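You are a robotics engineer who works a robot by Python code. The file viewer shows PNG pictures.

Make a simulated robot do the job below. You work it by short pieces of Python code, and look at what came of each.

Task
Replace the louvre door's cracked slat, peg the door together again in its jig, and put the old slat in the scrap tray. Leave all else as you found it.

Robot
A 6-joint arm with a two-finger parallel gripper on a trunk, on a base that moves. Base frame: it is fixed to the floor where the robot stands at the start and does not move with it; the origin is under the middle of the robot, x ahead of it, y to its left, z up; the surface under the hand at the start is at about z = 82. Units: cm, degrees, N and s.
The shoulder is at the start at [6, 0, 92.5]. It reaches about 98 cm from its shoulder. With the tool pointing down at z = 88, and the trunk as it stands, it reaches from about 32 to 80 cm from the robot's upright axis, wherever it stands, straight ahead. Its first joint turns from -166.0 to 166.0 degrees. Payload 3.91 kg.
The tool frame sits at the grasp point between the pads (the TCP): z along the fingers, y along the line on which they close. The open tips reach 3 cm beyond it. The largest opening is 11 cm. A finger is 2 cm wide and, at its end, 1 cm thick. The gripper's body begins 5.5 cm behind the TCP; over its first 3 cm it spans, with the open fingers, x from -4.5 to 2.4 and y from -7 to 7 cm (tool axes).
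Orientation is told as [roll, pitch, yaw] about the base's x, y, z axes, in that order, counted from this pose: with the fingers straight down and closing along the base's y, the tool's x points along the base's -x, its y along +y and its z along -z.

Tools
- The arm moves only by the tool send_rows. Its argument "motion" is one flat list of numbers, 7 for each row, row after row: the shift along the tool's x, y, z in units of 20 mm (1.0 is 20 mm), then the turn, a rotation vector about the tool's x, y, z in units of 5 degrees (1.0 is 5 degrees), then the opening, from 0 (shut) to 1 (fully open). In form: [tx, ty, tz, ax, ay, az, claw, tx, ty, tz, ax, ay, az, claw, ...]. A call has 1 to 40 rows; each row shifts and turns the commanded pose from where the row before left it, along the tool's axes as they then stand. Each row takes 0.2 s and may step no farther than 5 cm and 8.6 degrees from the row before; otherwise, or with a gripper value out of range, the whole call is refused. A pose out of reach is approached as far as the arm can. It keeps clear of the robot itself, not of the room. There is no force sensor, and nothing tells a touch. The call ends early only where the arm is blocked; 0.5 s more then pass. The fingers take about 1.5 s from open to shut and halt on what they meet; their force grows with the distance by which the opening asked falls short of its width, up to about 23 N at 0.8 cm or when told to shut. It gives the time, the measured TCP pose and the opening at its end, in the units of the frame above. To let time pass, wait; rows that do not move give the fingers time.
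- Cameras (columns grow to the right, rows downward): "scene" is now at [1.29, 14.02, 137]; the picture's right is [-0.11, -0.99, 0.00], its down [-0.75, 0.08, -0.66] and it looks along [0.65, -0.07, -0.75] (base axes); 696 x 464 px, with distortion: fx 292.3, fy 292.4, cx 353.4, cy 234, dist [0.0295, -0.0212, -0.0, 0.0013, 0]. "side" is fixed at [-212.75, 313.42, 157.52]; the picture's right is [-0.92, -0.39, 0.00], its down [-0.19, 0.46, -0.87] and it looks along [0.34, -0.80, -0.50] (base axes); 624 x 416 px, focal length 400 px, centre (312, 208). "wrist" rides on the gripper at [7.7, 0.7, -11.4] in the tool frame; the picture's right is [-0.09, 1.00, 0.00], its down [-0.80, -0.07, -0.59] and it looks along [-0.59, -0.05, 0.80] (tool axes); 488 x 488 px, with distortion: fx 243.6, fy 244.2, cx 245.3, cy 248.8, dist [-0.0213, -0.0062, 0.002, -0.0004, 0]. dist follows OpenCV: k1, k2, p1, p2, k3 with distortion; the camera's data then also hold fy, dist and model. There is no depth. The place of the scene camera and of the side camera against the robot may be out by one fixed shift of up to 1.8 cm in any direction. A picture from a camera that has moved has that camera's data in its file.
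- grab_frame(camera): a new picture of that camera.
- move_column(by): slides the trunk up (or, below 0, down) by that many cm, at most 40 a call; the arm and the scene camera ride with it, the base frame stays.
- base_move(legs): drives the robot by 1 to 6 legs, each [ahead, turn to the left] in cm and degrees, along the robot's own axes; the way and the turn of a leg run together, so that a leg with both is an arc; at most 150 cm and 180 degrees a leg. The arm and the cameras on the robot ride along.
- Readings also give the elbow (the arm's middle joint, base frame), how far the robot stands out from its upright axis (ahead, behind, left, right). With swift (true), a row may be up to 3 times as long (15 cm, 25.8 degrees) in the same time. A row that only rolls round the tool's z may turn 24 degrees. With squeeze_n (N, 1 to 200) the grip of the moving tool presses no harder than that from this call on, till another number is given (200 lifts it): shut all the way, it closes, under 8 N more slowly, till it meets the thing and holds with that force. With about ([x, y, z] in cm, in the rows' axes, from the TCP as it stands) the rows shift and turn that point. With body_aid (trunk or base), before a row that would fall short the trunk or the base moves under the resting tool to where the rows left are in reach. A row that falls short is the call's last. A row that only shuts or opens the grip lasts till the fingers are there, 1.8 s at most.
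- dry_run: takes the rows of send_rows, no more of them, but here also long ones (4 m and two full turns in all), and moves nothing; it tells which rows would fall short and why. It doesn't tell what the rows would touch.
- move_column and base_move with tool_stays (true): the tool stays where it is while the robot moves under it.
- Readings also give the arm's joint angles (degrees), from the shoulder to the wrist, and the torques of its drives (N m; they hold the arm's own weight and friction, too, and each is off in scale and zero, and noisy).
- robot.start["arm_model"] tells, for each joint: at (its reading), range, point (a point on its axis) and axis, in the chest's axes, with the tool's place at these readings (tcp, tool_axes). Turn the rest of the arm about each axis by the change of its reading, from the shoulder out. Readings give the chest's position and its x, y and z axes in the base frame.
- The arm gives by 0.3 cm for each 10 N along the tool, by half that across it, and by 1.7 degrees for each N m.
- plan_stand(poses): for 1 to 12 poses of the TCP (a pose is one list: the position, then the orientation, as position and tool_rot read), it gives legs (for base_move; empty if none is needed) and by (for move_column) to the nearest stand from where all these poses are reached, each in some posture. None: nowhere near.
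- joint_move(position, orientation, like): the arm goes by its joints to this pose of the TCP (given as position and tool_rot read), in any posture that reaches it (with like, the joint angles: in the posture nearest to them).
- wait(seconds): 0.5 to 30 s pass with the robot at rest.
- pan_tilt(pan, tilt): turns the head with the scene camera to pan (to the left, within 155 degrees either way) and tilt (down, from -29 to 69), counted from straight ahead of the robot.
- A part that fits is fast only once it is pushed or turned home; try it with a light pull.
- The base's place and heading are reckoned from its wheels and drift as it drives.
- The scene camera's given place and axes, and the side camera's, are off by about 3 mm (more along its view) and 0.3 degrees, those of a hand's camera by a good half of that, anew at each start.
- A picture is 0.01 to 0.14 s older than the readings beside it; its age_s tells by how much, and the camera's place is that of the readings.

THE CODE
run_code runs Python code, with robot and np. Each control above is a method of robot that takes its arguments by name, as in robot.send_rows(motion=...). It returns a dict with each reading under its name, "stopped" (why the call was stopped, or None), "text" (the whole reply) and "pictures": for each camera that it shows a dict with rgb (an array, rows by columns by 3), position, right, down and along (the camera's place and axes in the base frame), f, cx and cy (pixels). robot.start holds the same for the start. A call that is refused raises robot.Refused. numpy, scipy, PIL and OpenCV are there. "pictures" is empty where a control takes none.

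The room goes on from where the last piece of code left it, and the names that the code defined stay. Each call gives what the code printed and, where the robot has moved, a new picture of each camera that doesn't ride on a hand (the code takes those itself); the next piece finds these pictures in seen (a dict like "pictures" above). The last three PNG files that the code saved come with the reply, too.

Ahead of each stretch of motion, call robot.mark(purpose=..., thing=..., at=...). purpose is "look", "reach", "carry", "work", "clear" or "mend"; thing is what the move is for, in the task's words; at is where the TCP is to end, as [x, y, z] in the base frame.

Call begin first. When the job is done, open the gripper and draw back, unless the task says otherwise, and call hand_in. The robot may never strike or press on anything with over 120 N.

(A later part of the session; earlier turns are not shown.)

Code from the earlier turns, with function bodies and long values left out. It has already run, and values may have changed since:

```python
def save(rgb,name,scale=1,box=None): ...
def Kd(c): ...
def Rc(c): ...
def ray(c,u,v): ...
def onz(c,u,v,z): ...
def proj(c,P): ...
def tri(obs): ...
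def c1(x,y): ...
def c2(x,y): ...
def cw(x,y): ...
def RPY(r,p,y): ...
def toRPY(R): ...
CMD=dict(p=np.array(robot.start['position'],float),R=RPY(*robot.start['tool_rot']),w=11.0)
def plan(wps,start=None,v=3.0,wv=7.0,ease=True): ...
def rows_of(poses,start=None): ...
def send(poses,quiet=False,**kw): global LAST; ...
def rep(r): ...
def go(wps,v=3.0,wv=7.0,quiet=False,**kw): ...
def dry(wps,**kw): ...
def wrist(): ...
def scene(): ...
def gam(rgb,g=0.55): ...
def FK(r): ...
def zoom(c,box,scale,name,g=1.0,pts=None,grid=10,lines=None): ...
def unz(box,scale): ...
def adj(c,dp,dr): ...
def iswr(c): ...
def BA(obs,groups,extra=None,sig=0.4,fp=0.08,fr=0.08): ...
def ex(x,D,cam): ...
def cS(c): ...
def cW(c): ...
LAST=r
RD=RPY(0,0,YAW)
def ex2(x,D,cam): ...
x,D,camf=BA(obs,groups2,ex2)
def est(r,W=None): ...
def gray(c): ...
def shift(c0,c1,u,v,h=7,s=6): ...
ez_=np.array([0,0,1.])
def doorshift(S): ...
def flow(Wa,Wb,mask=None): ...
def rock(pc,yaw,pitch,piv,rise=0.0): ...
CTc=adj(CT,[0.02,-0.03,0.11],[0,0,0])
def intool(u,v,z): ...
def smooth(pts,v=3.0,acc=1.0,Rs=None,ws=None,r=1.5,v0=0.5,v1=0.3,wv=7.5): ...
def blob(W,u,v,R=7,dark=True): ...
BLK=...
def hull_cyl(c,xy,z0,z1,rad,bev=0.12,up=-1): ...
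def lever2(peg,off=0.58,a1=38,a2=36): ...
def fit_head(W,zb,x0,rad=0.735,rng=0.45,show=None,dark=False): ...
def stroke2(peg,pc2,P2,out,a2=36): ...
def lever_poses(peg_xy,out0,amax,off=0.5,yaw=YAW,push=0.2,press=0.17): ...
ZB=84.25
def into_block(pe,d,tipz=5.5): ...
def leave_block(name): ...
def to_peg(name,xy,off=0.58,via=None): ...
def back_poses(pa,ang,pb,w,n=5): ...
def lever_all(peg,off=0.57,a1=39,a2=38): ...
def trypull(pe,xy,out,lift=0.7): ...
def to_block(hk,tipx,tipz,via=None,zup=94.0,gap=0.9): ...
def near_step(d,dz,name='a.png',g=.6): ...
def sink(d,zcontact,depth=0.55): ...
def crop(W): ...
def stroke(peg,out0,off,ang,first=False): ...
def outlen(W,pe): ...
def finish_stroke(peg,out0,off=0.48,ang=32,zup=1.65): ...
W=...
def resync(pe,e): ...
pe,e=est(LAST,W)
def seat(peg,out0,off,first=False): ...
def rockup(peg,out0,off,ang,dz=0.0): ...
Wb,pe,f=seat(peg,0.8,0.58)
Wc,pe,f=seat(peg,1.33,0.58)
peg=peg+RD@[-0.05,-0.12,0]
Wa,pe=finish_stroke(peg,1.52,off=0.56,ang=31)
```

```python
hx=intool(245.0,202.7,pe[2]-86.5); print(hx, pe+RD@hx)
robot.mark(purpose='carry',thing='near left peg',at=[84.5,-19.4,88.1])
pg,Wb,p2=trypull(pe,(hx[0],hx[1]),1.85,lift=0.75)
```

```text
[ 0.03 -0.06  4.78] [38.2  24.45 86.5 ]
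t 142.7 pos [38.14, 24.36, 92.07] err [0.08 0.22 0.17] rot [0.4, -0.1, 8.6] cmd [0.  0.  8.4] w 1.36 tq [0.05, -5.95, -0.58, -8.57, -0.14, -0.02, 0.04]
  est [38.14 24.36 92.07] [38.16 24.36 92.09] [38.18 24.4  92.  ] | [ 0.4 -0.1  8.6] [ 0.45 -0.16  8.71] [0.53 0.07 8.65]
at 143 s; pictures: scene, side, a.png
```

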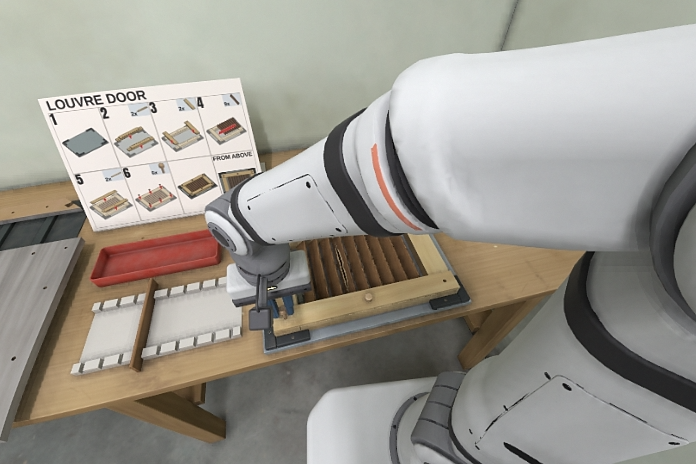

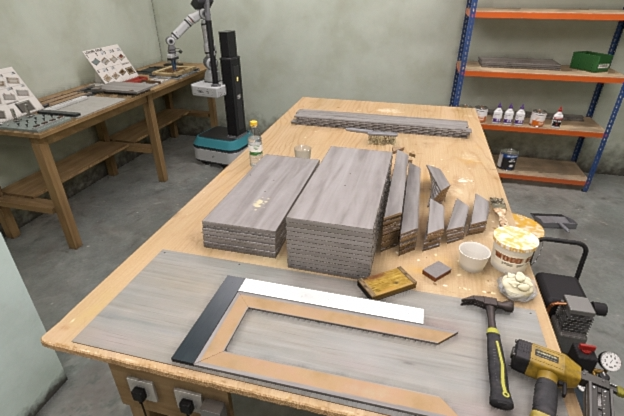

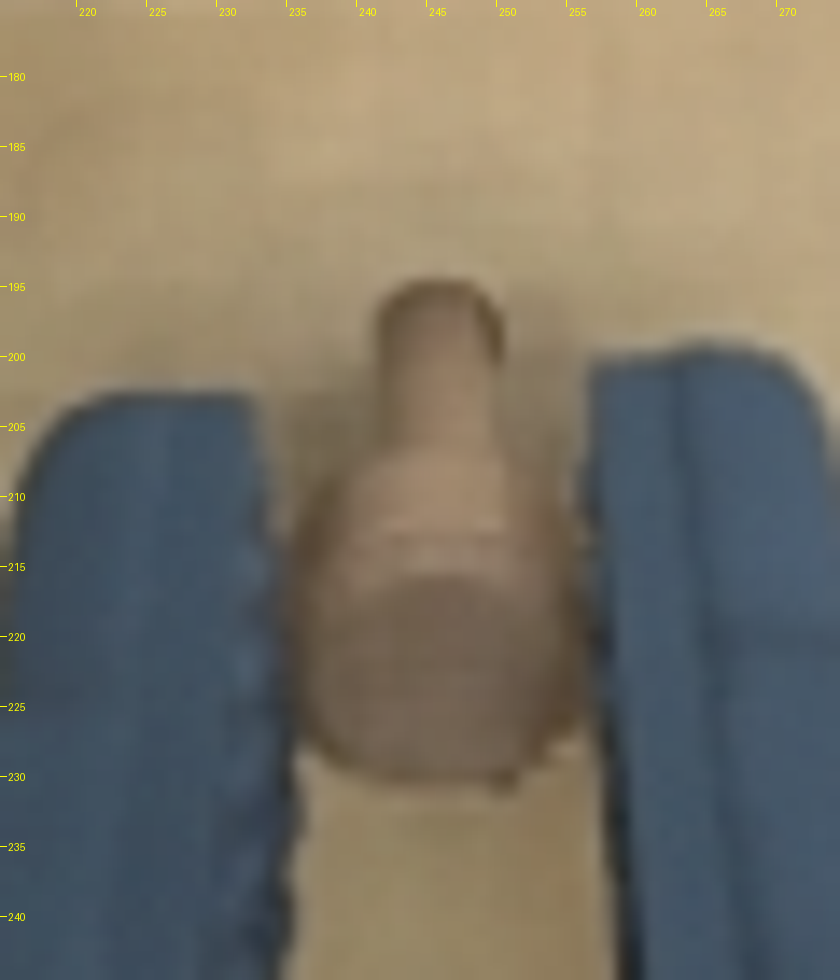

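```python
r=send([(CMD['p']+0.35*ez_,RD,0),(CMD['p']+0.75*ez_,RD,0)]); Wc=wrist(); pe,e=est(r,Wc)
b=blob(Wc,246,193); hx=intool(b[0],b[1],pe[2]-86.5); print(b,hx)
zoom(Wc,(215,175,275,245),10,'b.png',g=.8,grid=5)
if b[1]<196.5:
    resync(pe,e)
    W,pe,hx=to_block('h5',0.0,5.55,gap=0.9)
```

```text
t 143.4 pos [38.21, 24.59, 92.82] err [0.15 0.45 0.17] rot [0.3, -0.1, 8.7] cmd [0.  0.  8.4] w 1.36 tq [0.26, -5.86, -0.28, -8.76, 0.1, 0.01, 0.02]
  est [38.21 24.59 92.82] [38.16 24.48 92.87] [38.09 24.39 92.89] | [ 0.3 -0.1  8.7] [ 0.32 -0.13  8.78] [0.45 0.02 8.69]
[244.14 193.96   4.21] [ 0.01 -0.13  6.36]
t 147.8 pos [84.29, -19.67, 90.63] err [-0.2  -0.29 -0.17] rot [0.3, -0.1, 8.7] cmd [ 0.36 -0.07  8.72] w 1.36 tq [-0.02, -20.38, -0.18, -10.38, 0.0, 0.01, 0.07]
  est [ 84.29 -19.67  90.63] [ 84.3  -19.59  90.82] [ 84.32 -19.71  90.82] | [ 0.3 -0.1  8.7] [ 0.35 -0.17  8.71] [0.45 0.02 8.71]
hole px [245.22 190.72   3.94] tool [ 0.2  -0.03  6.51] base [ 84.11 -19.72  84.25]
at 148 s; pictures: scene, side, b.png, a.png
```

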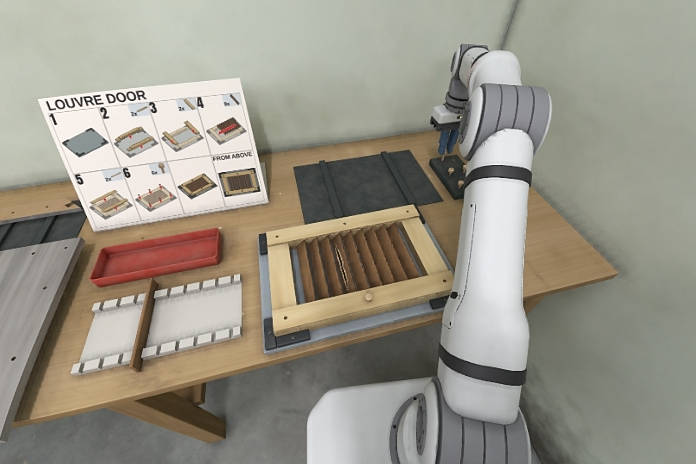

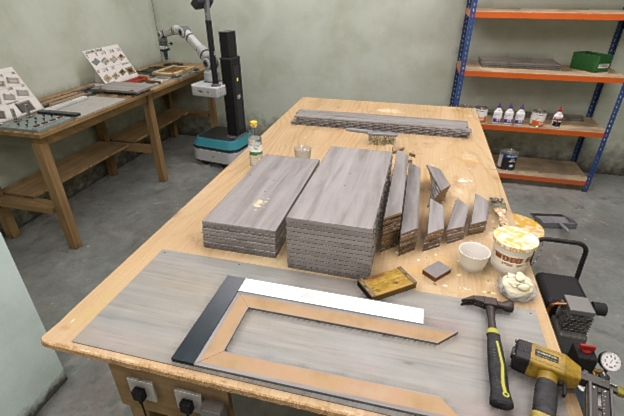

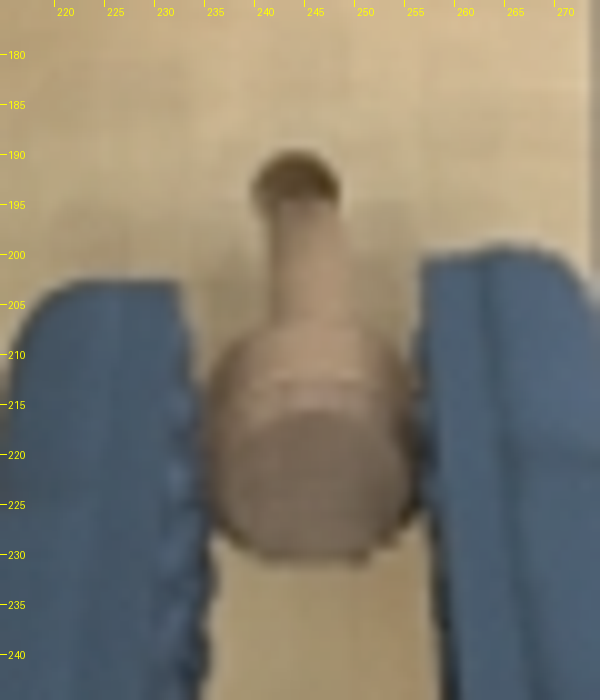

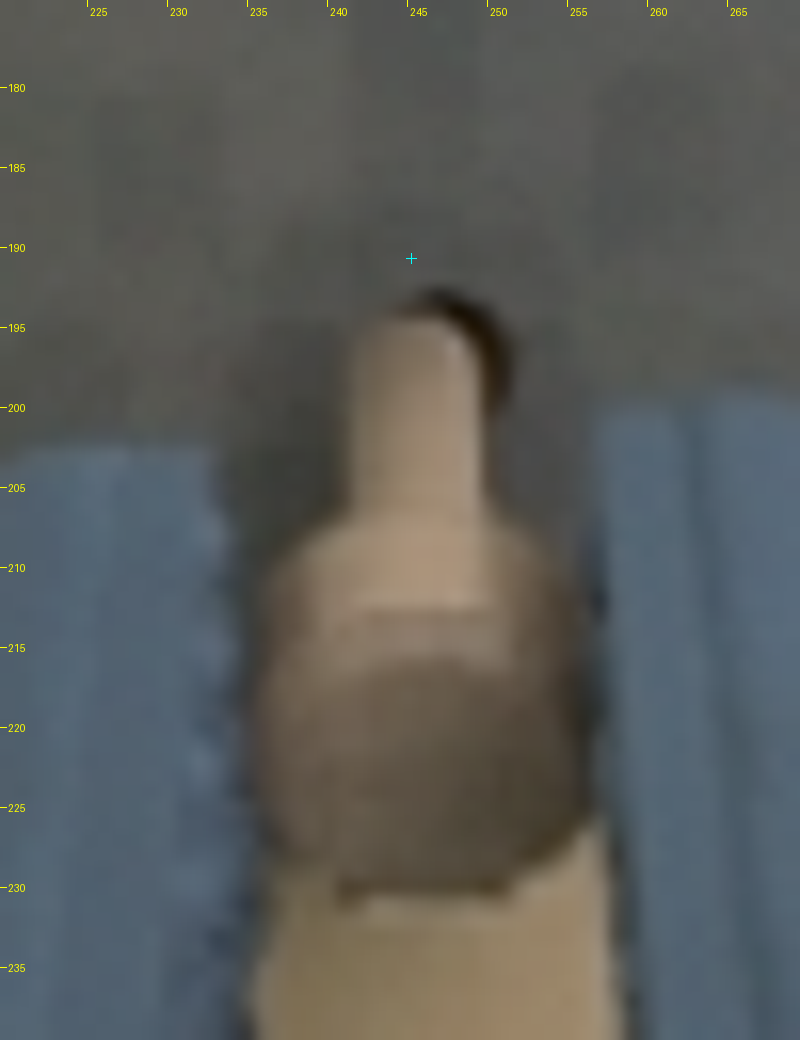

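```python
print(intool(247.3,196.9,pe[2]-ZB), pe+RD@intool(247.3,196.9,pe[2]-ZB))
W,pe=near_step((-0.32,0.15),0.5)
```

```text
[-0.32  0.09  6.51] [ 84.61 -19.52  84.25]
t 148.6 pos [84.75, -19.28, 90.19] err [-0.03 -0.1  -0.11] rot [-0.2, 0.1, 8.1] cmd [0.  0.  8.4] w 1.36 tq [0.25, -21.15, -0.44, -9.64, -0.02, -0.09, 0.06]
  est [ 84.75 -19.28  90.19] [ 84.71 -19.28  90.29] [ 84.67 -19.46  90.22] | [-0.2  0.1  8.1] [-0.18  0.08  8.24] [-0.1   0.21  8.13]
at 149 s; pictures: scene, side, a.png
```

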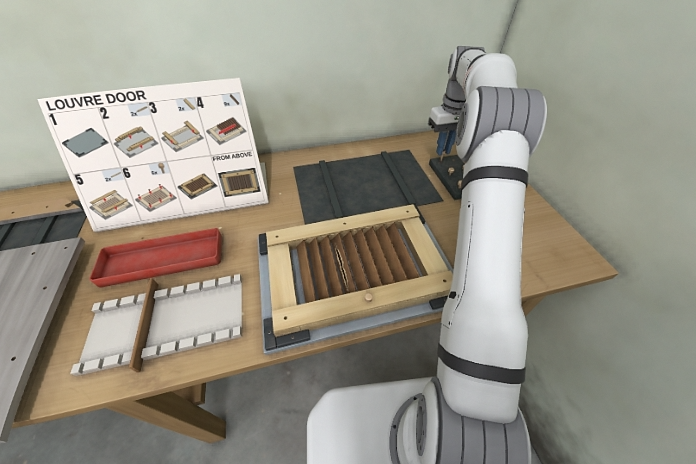

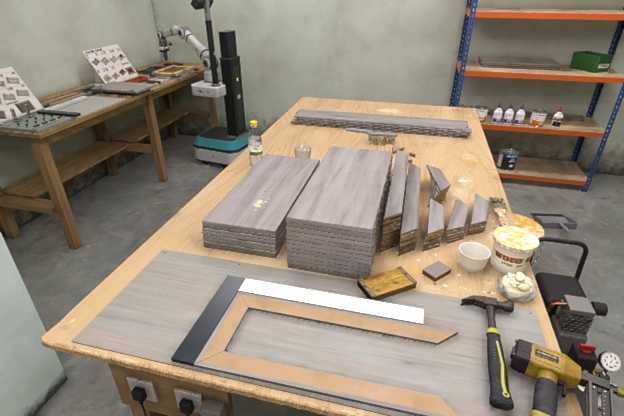

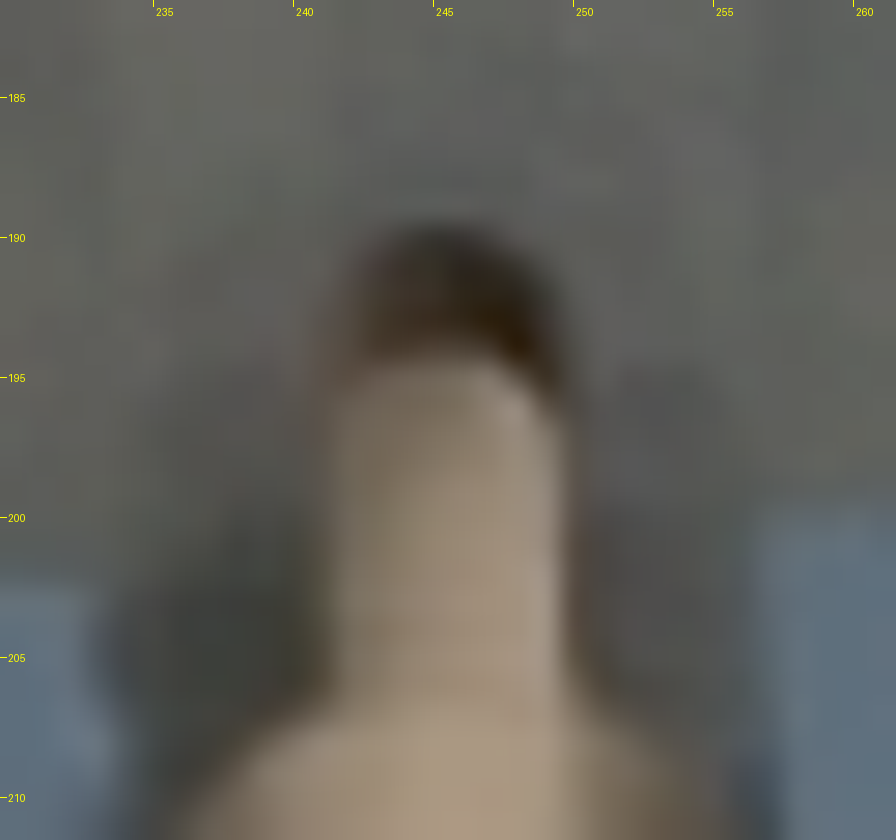

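```python
def sink(d,zcontact,depth=0.55):
    q=CMD['p']+RD@[d[0],d[1],0]; z0=q[2]; z1=zcontact-depth; n=int(np.ceil((z0-z1)/0.33))
    ps=[(np.array([q[0],q[1],z0+(z1-z0)*(i+1)/n]),RD,0) for i in range(n)]
    if np.linalg.norm(d)>0.05: ps=[(q-0.1*ez_,RD,0)]+ps
    r=send(ps)
    W=wrist(); p2,_=est(r,W); zoom(W,(230,182,262,212),20,'b.png',g=.6,grid=5)
    ok=p2[2]<zcontact-0.3
    print('IN' if ok else 'NOT IN',p2[2]-zcontact); return ok
ok=sink((0.10,0),ZB+5.55)
if ok:
    go([(CMD['p']-0.95*ez_,RD,0,0.5)])
    leave_block('near left peg')
    W,pe,f=to_peg('near middle peg',D['NM'],off=0.56)
```

```text
t 149.9 pos [84.6, -19.25, 89.29] err [-0.09 -0.05  0.04] rot [-0.2, -0.1, 8.2] cmd [0.  0.  8.4] w 1.36 tq [0.4, -20.7, -0.22, -9.29, -0.16, 0.26, 0.08]
  est [ 84.6  -19.25  89.29] [ 84.66 -19.23  89.26] [ 84.57 -19.34  89.22] | [-0.2 -0.1  8.2] [-0.17 -0.15  8.23] [-0.09 -0.07  8.22]
IN -0.5441319777990543
t 150.7 pos [84.7, -19.38, 88.38] err [ 0.01 -0.18  0.08] rot [-0.2, 0.1, 8.1] cmd [0.  0.  8.4] w 1.36 tq [-0.1, -20.67, -0.3, -10.14, 0.06, 0.02, 0.04]
t 155.5 pos [40.79, 8.89, 91.1] err [-0.15 -0.14 -0.1 ] rot [-0.3, 0.1, 8.0] cmd [0.  0.  8.4] w 2.28 tq [-0.43, -2.9, -0.37, -8.85, 0.12, -0.08, 0.11]
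  est [40.79  8.89 91.1 ] [40.85  8.92 91.08] [40.69  8.89 91.01] | [-0.3  0.1  8. ] [-0.19  0.15  8.23] [-0.1   0.24  8.13]
(array([ 0.47, -0.03]), 0.006) base [40.31  8.8  91.06]
at 156 s; pictures: scene, side, b.png, a.png
```

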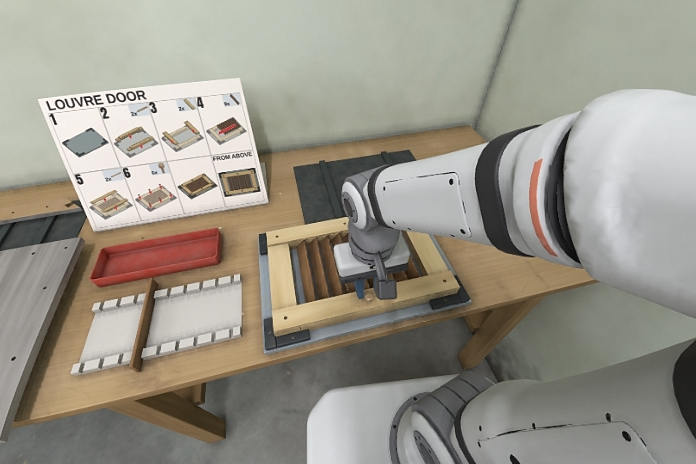

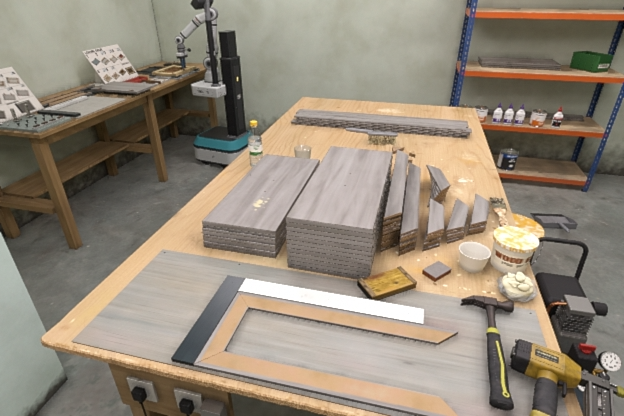

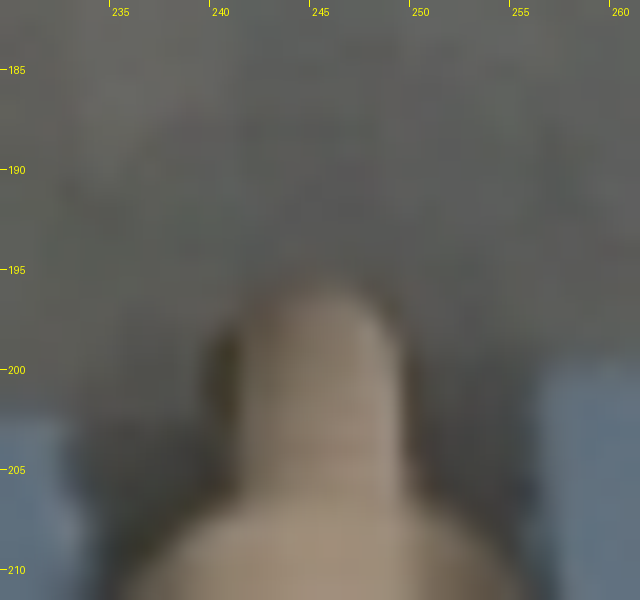

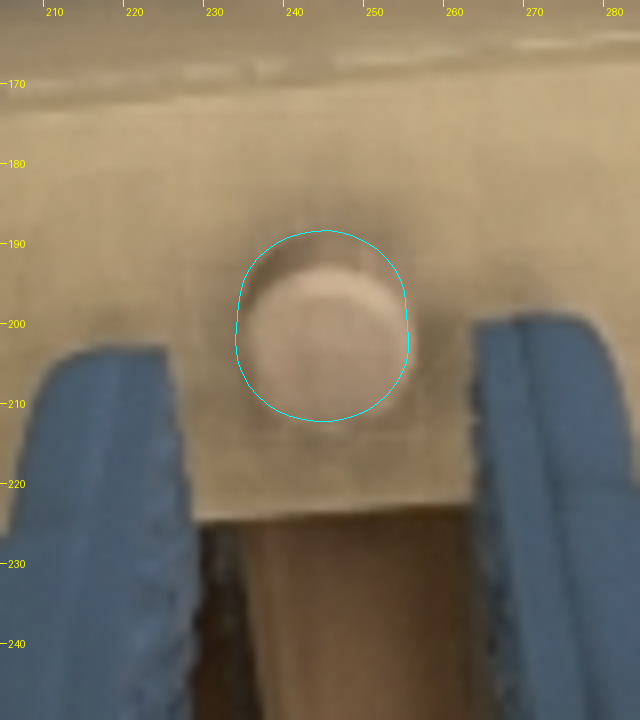

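```python
peg=CMD['p']+RD@[0.47,-0.02,0]
robot.mark(purpose='work',thing='near middle peg',at=[peg[0],peg[1],91.2])
Wa,pe,f=seat(peg,0,0.56,first=True)
pc,P,s=lever_poses(peg,0,42,off=0.56,push=0.25)
r=send([(pc,RD,0)]+P[:3]); Wb=wrist(); Sb=scene()
save(np.hstack([crop(w_) for w_ in (Wa,Wb)]),'b.png',7)
save(Sb['rgb'][200:360,255:475],'a.png',5)
```

```text
t 156.7 pos [41.01, 8.85, 89.41] err [-0.02 -0.18  0.03] rot [-0.2, 0.1, 8.1] cmd [0.  0.  8.4] w 2.08 tq [0.55, -3.25, -0.39, -6.93, 0.14, -0.1, 0.01]
  est [41.01  8.85 89.41] [40.92  8.84 89.5 ] [40.87  8.73 89.46] | [-0.2  0.1  8.1] [-0.09  0.07  8.17] [-0.04  0.23  8.13]
  head (array([ 0.62, -0.15]), 0.004) z 89.4559968448721
t 158.4 pos [41.86, 9.05, 89.55] err [ 0.04 -0.09  0.1 ] rot [-0.1, 17.6, 8.3] cmd [-0.  18.   8.4] w 1.38 tq [0.46, -4.85, -0.41, -5.01, 0.42, 0.04, 0.04]
at 158 s; pictures: scene, side, b.png, a.png
```

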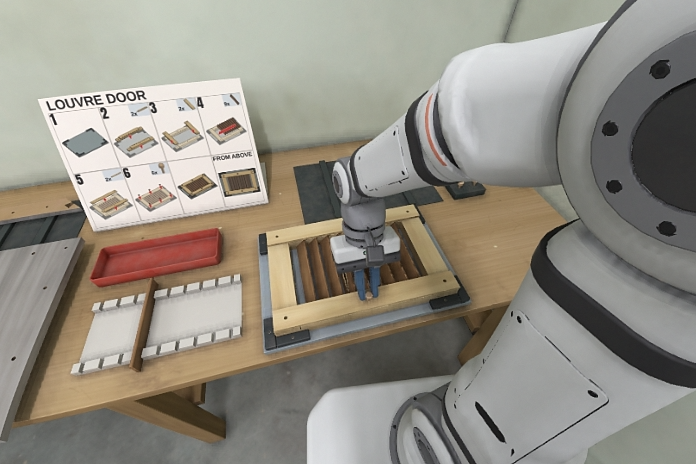

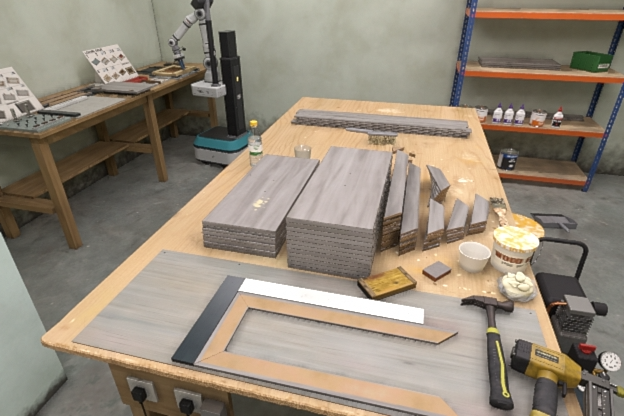

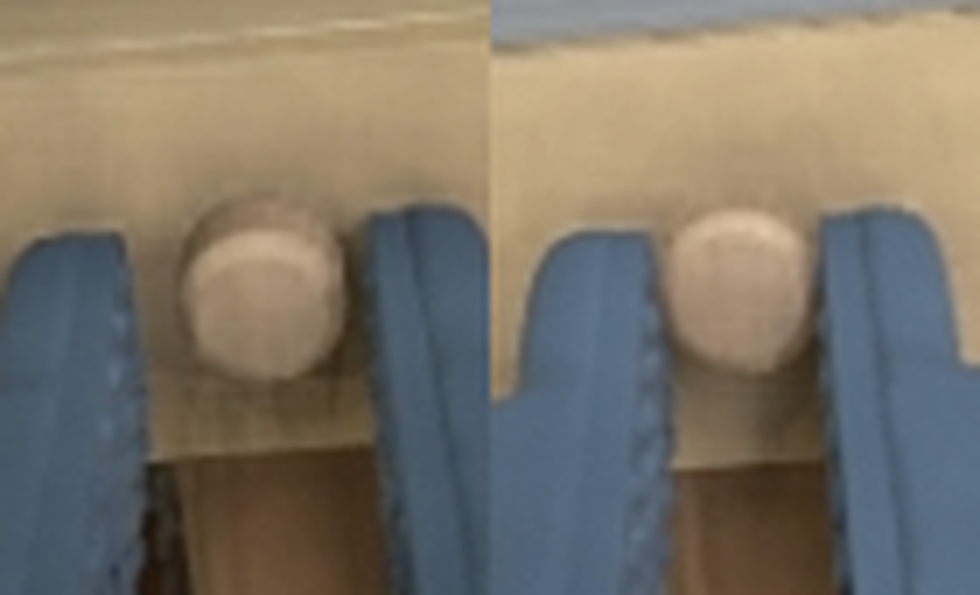

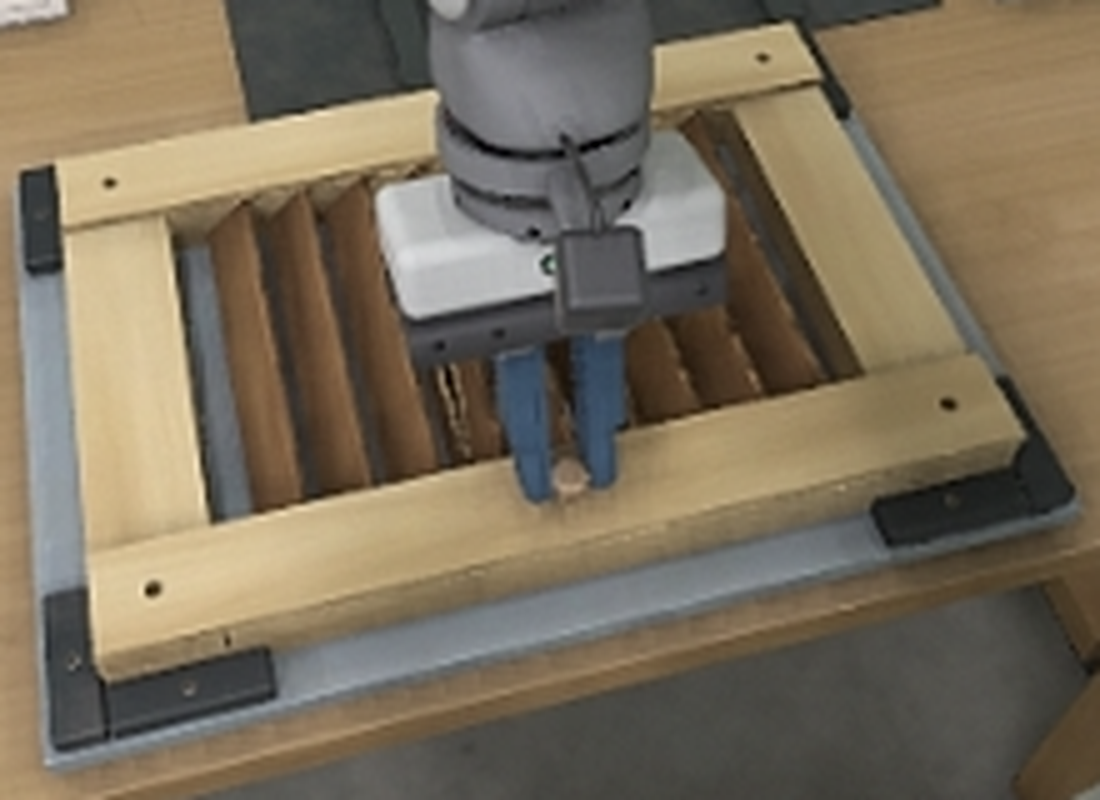

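```python
send(P[3:],quiet=True)
peg=peg+RD@[0,0.13,0]
Wb,pe,f=seat(peg,0.8,0.58)
s=rockup(peg,0.8,0.58,40)
Wc,pe,f=seat(peg,1.45,0.56)
save(np.hstack([crop(w_) for w_ in (Wa,Wb,Wc)]),'b.png',7)
```

```text
t 161.3 pos [40.98, 9.07, 89.45] err [-0.05 -0.09  0.07] rot [0.0, -0.1, 8.2] cmd [0.  0.  8.4] w 2.15 tq [0.44, -3.0, -0.14, -7.74, 0.12, -0.58, 0.0]
  est [40.98  9.07 89.45] [40.93  9.03 89.46] [41.06  8.95 89.44] | [ 0.  -0.1  8.2] [ 0.03 -0.1   8.2 ] [ 0.08 -0.08  8.2 ]
  head (array([0.51, 0.22]), 0.007) z 89.45164044896637
t 165.5 pos [40.84, 9.14, 89.49] err [-0.17 -0.01  0.11] rot [-0.1, -0.1, 8.2] cmd [0.  0.  8.4] w 2.05 tq [0.65, -2.9, -0.43, -6.28, 0.17, -0.26, 0.07]
  est [40.84  9.14 89.49] [40.95  9.16 89.47] [41.    8.98 89.49] | [-0.1 -0.1  8.2] [ 0.   -0.01  8.2 ] [0.01 0.03 8.14]
  head (array([0.92, 0.16]), 0.008) z 89.48255448516097
at 166 s; pictures: scene, side, b.png
```

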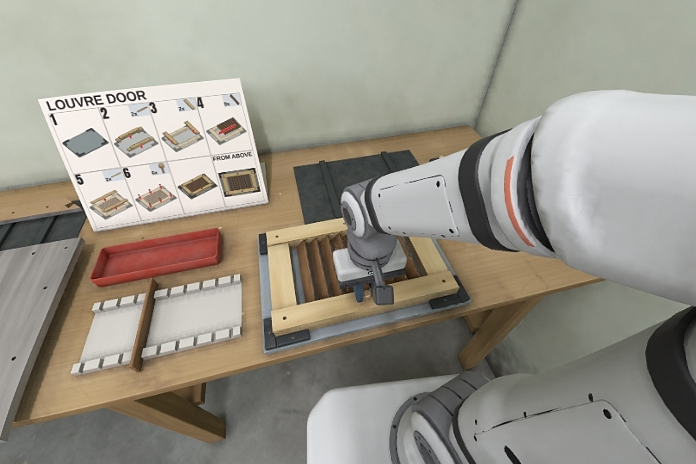

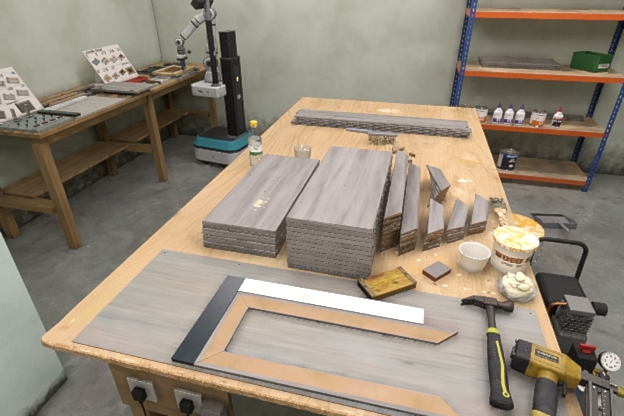

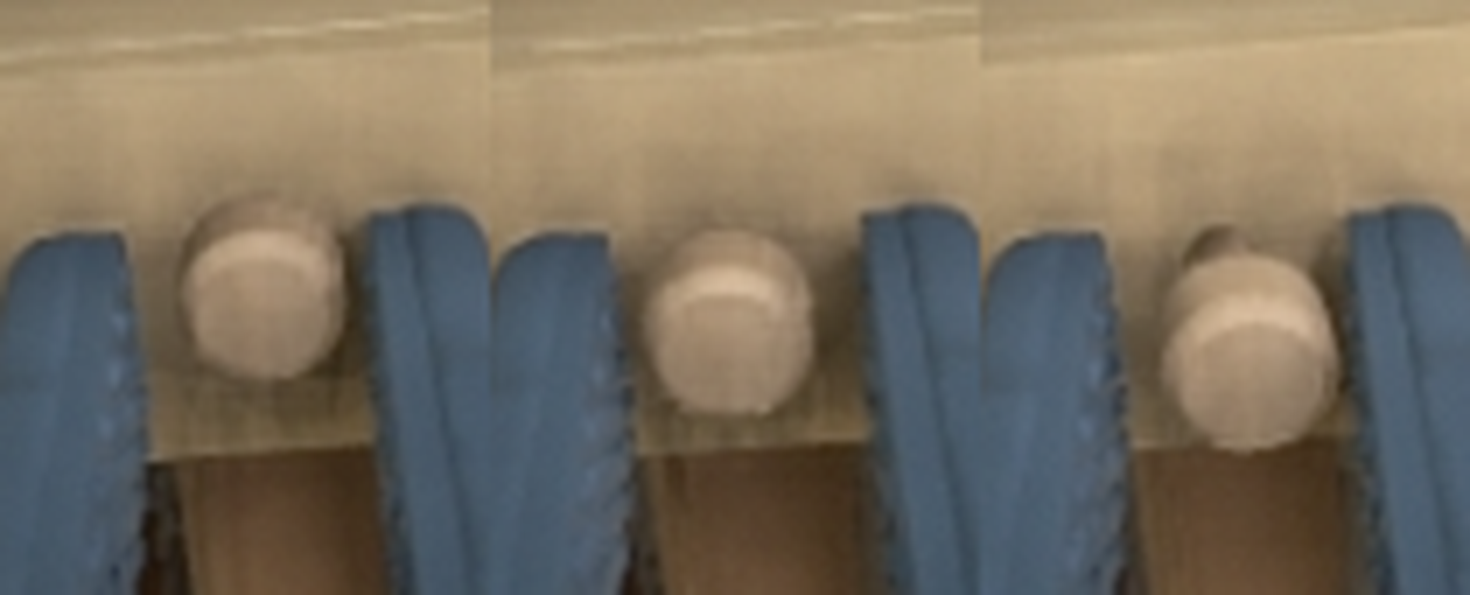

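```python
Wa,pe=finish_stroke(peg,1.3,off=0.56,ang=35)
```

```text
t 169.4 pos [40.45, 9.09, 91.09] err [-0.01  0.02 -0.11] rot [0.0, 0.0, 8.1] cmd [0.  0.  8.4] w 2.17 tq [0.64, -3.14, -0.23, -8.84, 0.13, 0.05, 0.01]
  est [40.45  9.09 91.09] [40.54  9.08 91.16] [40.48  9.07 91.2 ] | [0.  0.  8.1] [ 0.1  -0.09  8.04] [0.06 0.2  8.11]
at 169 s; pictures: scene, side, a.png
```

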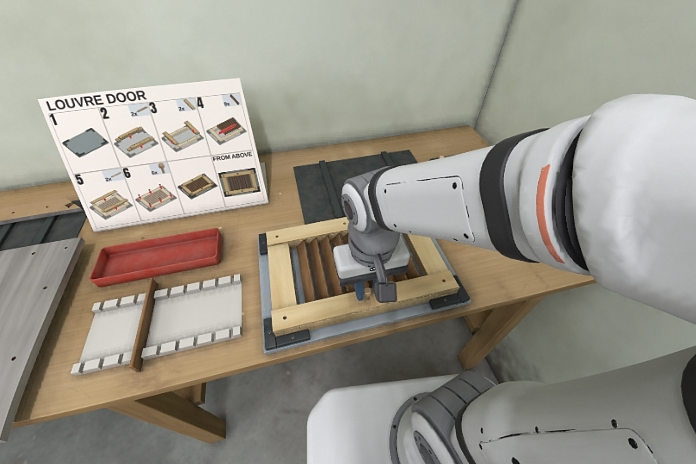

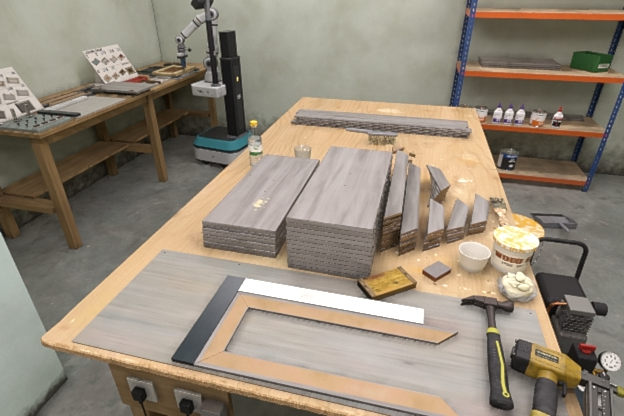

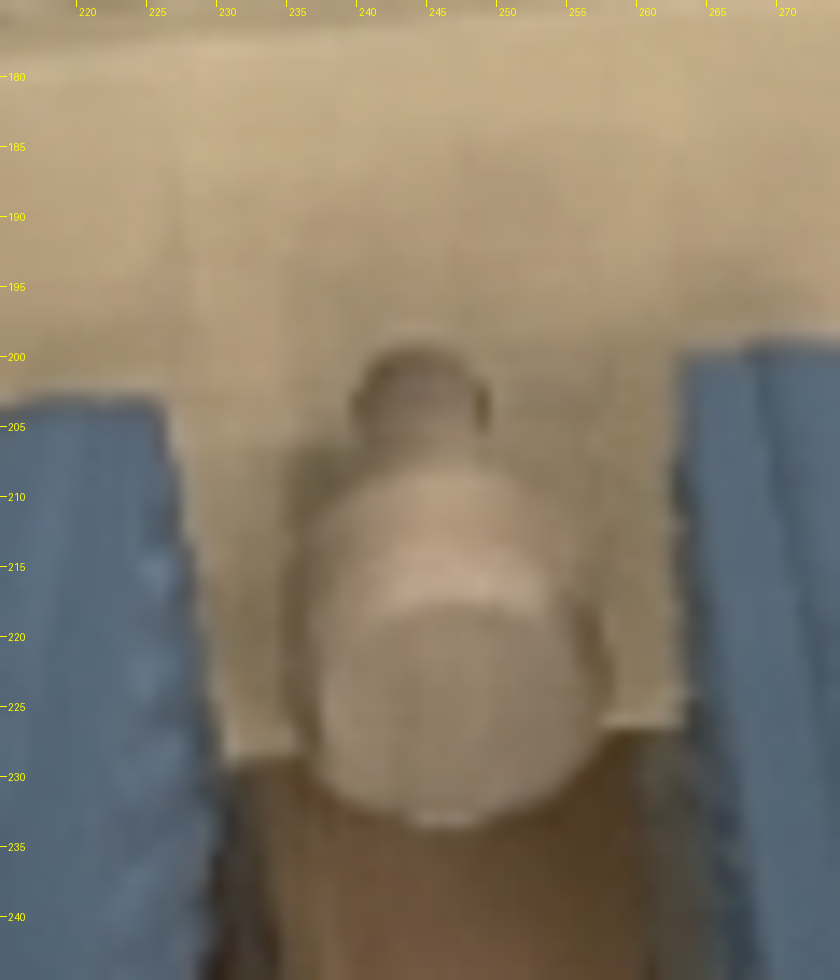

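```python
hx=intool(244.5,203.4,pe[2]-86.5); print(hx, pe+RD@hx)
robot.mark(purpose='carry',thing='near middle peg',at=[85.2,-23.8,88.1])
pg,Wb,p2=trypull(pe,(hx[0],hx[1]+0.03),1.9,lift=0.8)
```

```text
[ 0.04 -0.09  4.65] [40.46  8.98 86.5 ]
t 170.8 pos [40.43, 9.04, 91.83] err [ 0.01  0.04 -0.17] rot [0.0, 0.0, 8.1] cmd [0.  0.  8.4] w 1.34 tq [0.34, -2.73, -0.23, -8.93, 0.02, 0.02, 0.06]
  est [40.43  9.04 91.83] [40.45  9.01 91.93] [40.39  9.05 91.9 ] | [0.  0.  8.1] [ 0.1  -0.09  8.14] [0.31 0.06 8.08]
at 171 s; pictures: scene, side, a.png
```

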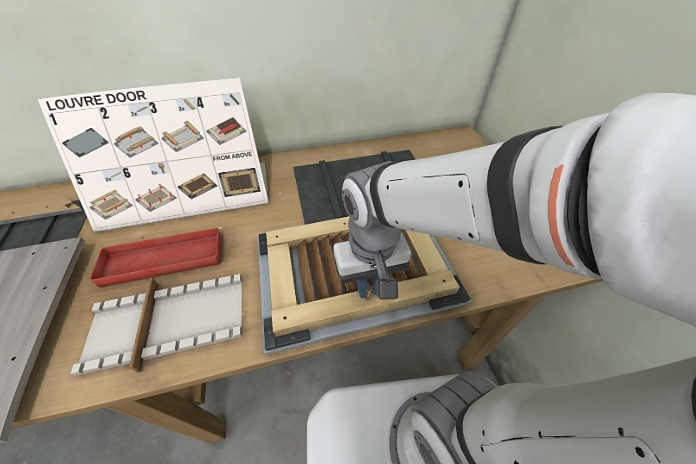

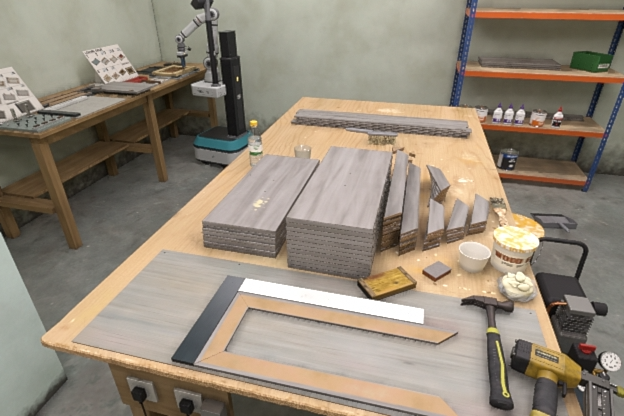

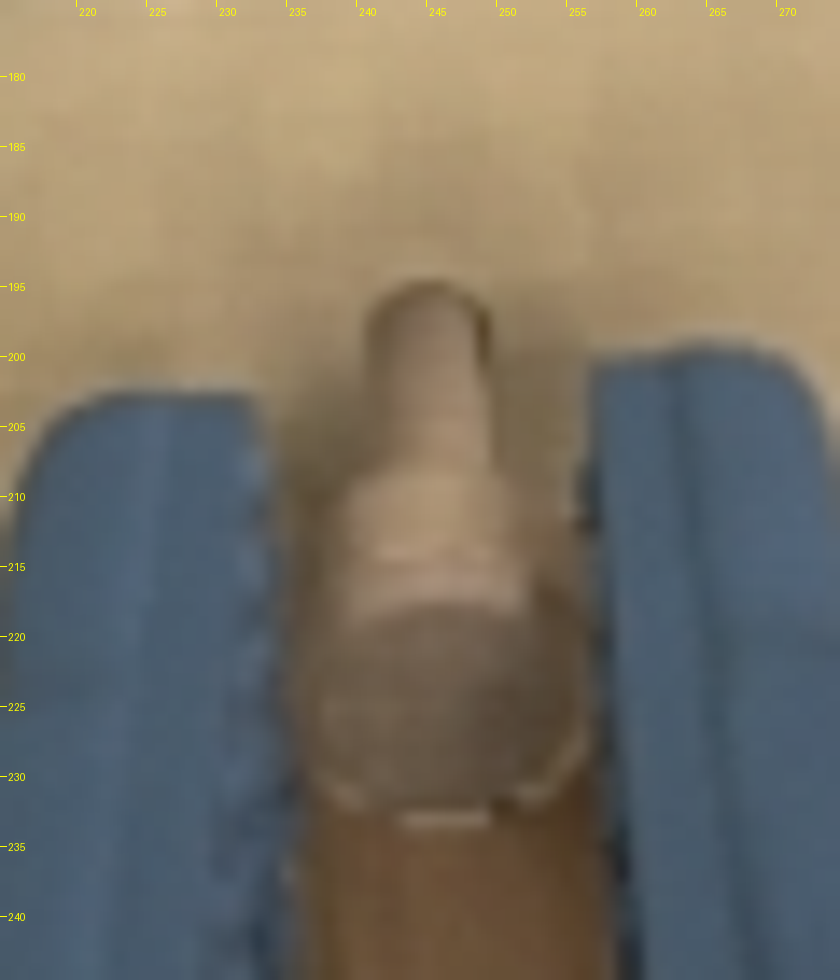

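```python
BLK['h5']=np.array([84.6,-19.42]); BLK['h6']=np.array([85.25,-23.85])
pe,e=est(LAST,Wb); resync(pe,e)
def to_block(hk,tipx,tipz,via=None,zup=94.0,gap=0.9):
    t=np.array([*BLK[hk],0])-RD@[tipx,0,0]; zh=ZB+tipz+gap+0.1
    pts=[np.array([*CMD['p'][:2],zup])]+(via or [])+[t+93.6*ez_,t+zh*ez_]
    r=send(smooth(pts,v=4.2,r=1.4,v0=0.4,v1=0.15,Rs=(RD,)))
    W=wrist(); pe,_=est(r,W)
    uv=proj(CTc,[tipx,0,pe[2]-ZB])[0]
    b=blob(W,*uv); hx=intool(b[0],b[1],pe[2]-ZB)
    print('hole px',b,'tool',hx,'base',pe+RD@hx)
    zoom(W,(220,175,270,240),16,'a.png',g=.7,pts=[b[:2]],grid=5)
    return W,pe,hx
W,pe,hx=to_block('h6',0.03,5.4,gap=1.0)
```

```text
est [40.43  9.04 91.83] [40.45  9.01 91.93] [40.39  9.05 91.9 ] | [0.  0.  8.1] [ 0.1  -0.09  8.14] [0.31 0.06 8.08]
t 174.9 pos [85.32, -23.86, 90.96] err [ 0.04 -0.01  0.21] rot [-0.1, -0.1, 8.6] cmd [0.  0.  8.4] w 1.34 tq [0.29, -21.68, -0.22, -9.95, 0.03, -0.01, 0.07]
  est [ 85.32 -23.86  90.96] [ 85.38 -23.75  90.86] [ 85.22 -24.12  90.76] | [-0.1 -0.1  8.6] [-0.18 -0.13  8.71] [-0.11 -0.04  8.49]
hole px [246.31 191.21   4.48] tool [0.11 0.05 6.61] base [ 85.19 -23.88  84.25]
at 175 s; pictures: scene, side, a.png
```

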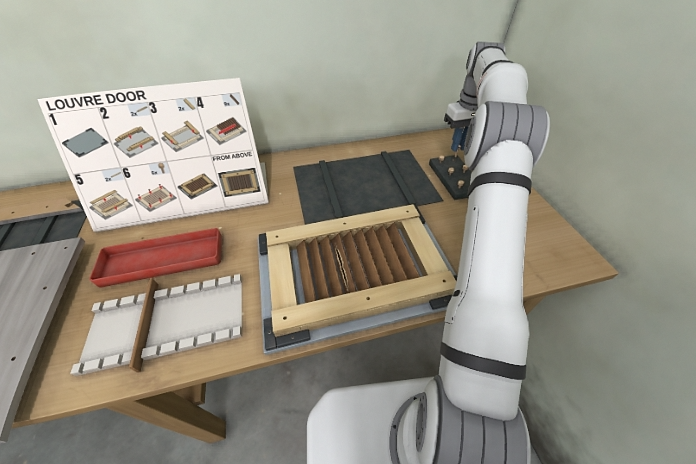

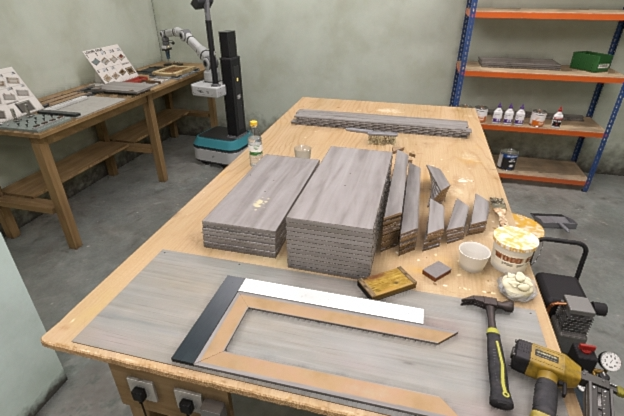

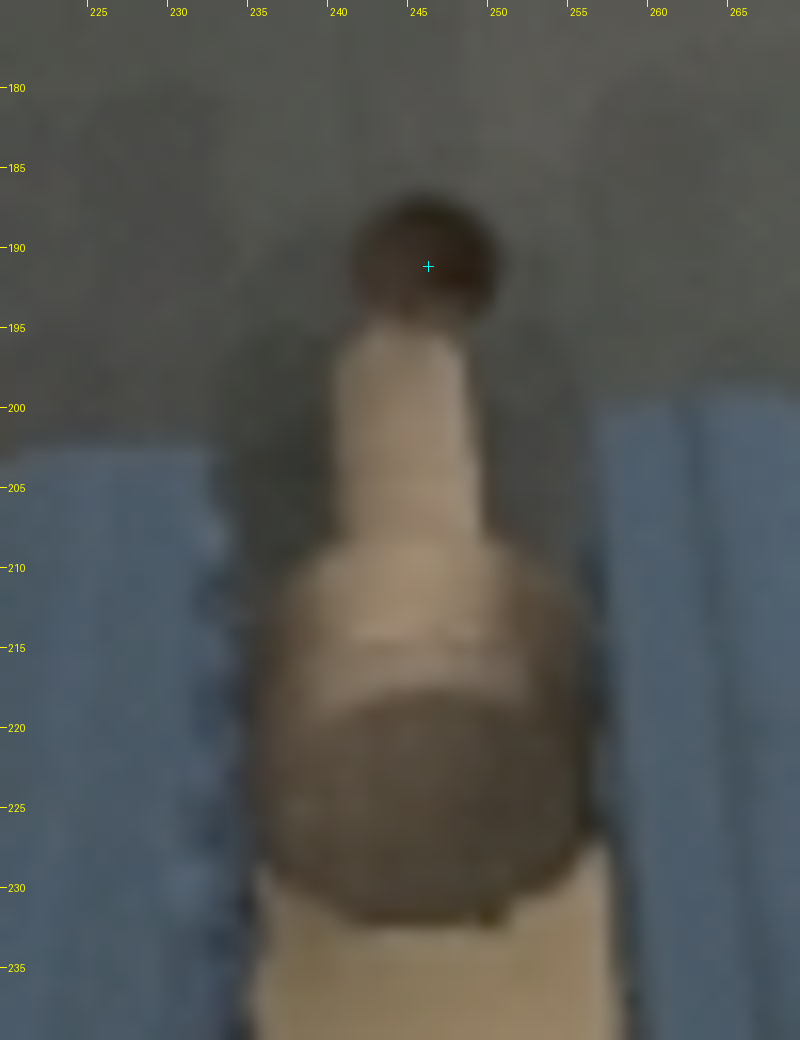

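```python
W,pe=near_step((0.04,0.14),0.75)
```

```text
t 175.7 pos [85.1, -23.59, 90.23] err [-0.12  0.12  0.23] rot [-0.1, -0.1, 8.6] cmd [0.  0.  8.4] w 1.34 tq [0.36, -21.19, -0.17, -10.26, -0.02, -0.01, 0.04]
  est [ 85.1  -23.59  90.23] [ 85.12 -23.53  90.11] [ 85.11 -23.73  90.08] | [-0.1 -0.1  8.6] [-0.18 -0.14  8.62] [-0.12  0.02  8.57]
at 176 s; pictures: scene, side, a.png
```

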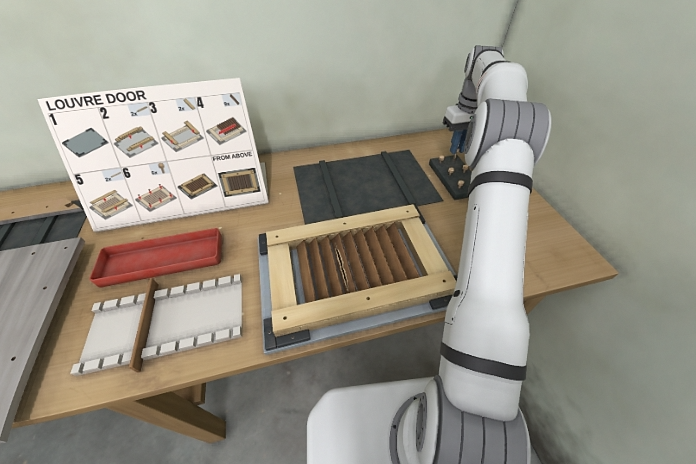

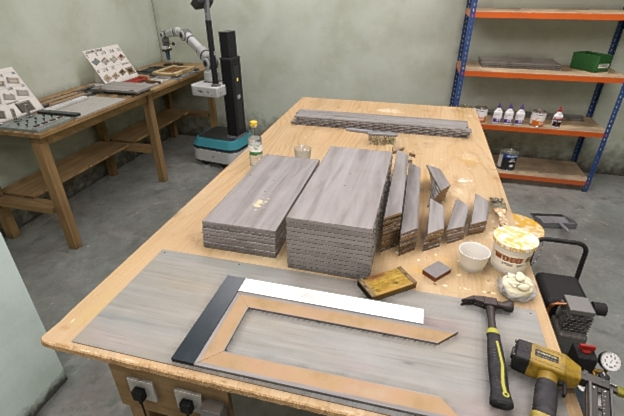

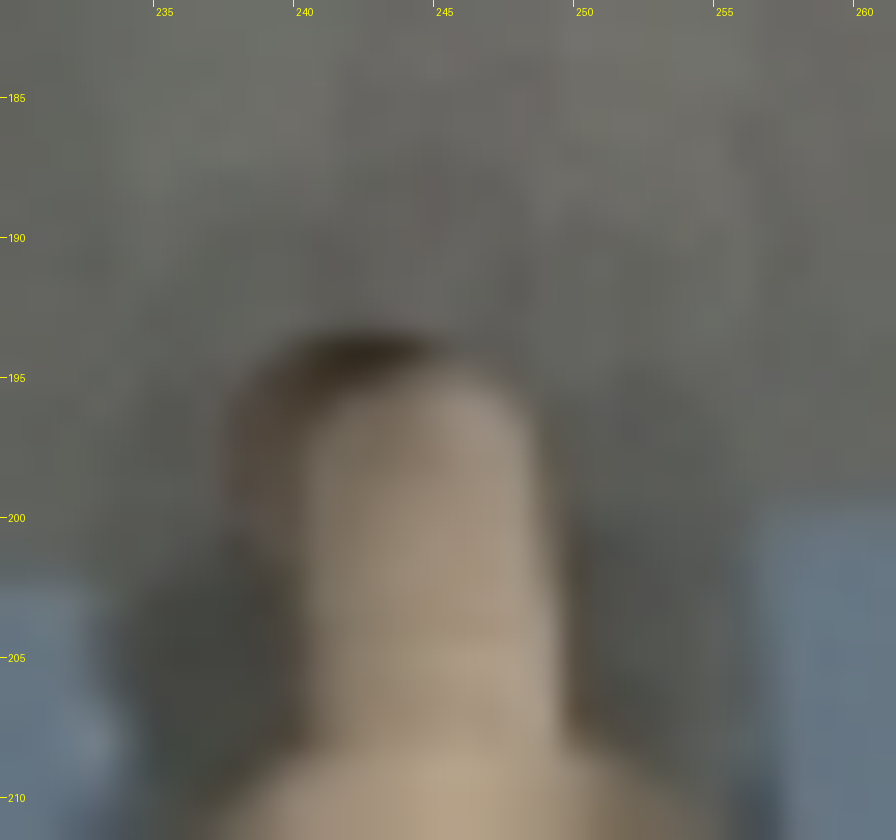

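```python
print(intool(242.2,197.8,pe[2]-ZB))
W,pe=near_step((-0.12,-0.13),0.15)
```

```text
[-0.08 -0.29  5.89]
t 176.4 pos [85.29, -23.9, 90.05] err [-0.07 -0.08  0.2 ] rot [-0.1, -0.1, 8.6] cmd [0.  0.  8.4] w 1.34 tq [0.31, -21.59, -0.27, -9.75, -0.03, -0.03, 0.02]
  est [ 85.29 -23.9   90.05] [ 85.43 -23.77  90.02] [ 85.47 -24.02  89.92] | [-0.1 -0.1  8.6] [-0.18 -0.13  8.72] [-0.08 -0.14  8.53]
at 176 s; pictures: scene, side, a.png
```

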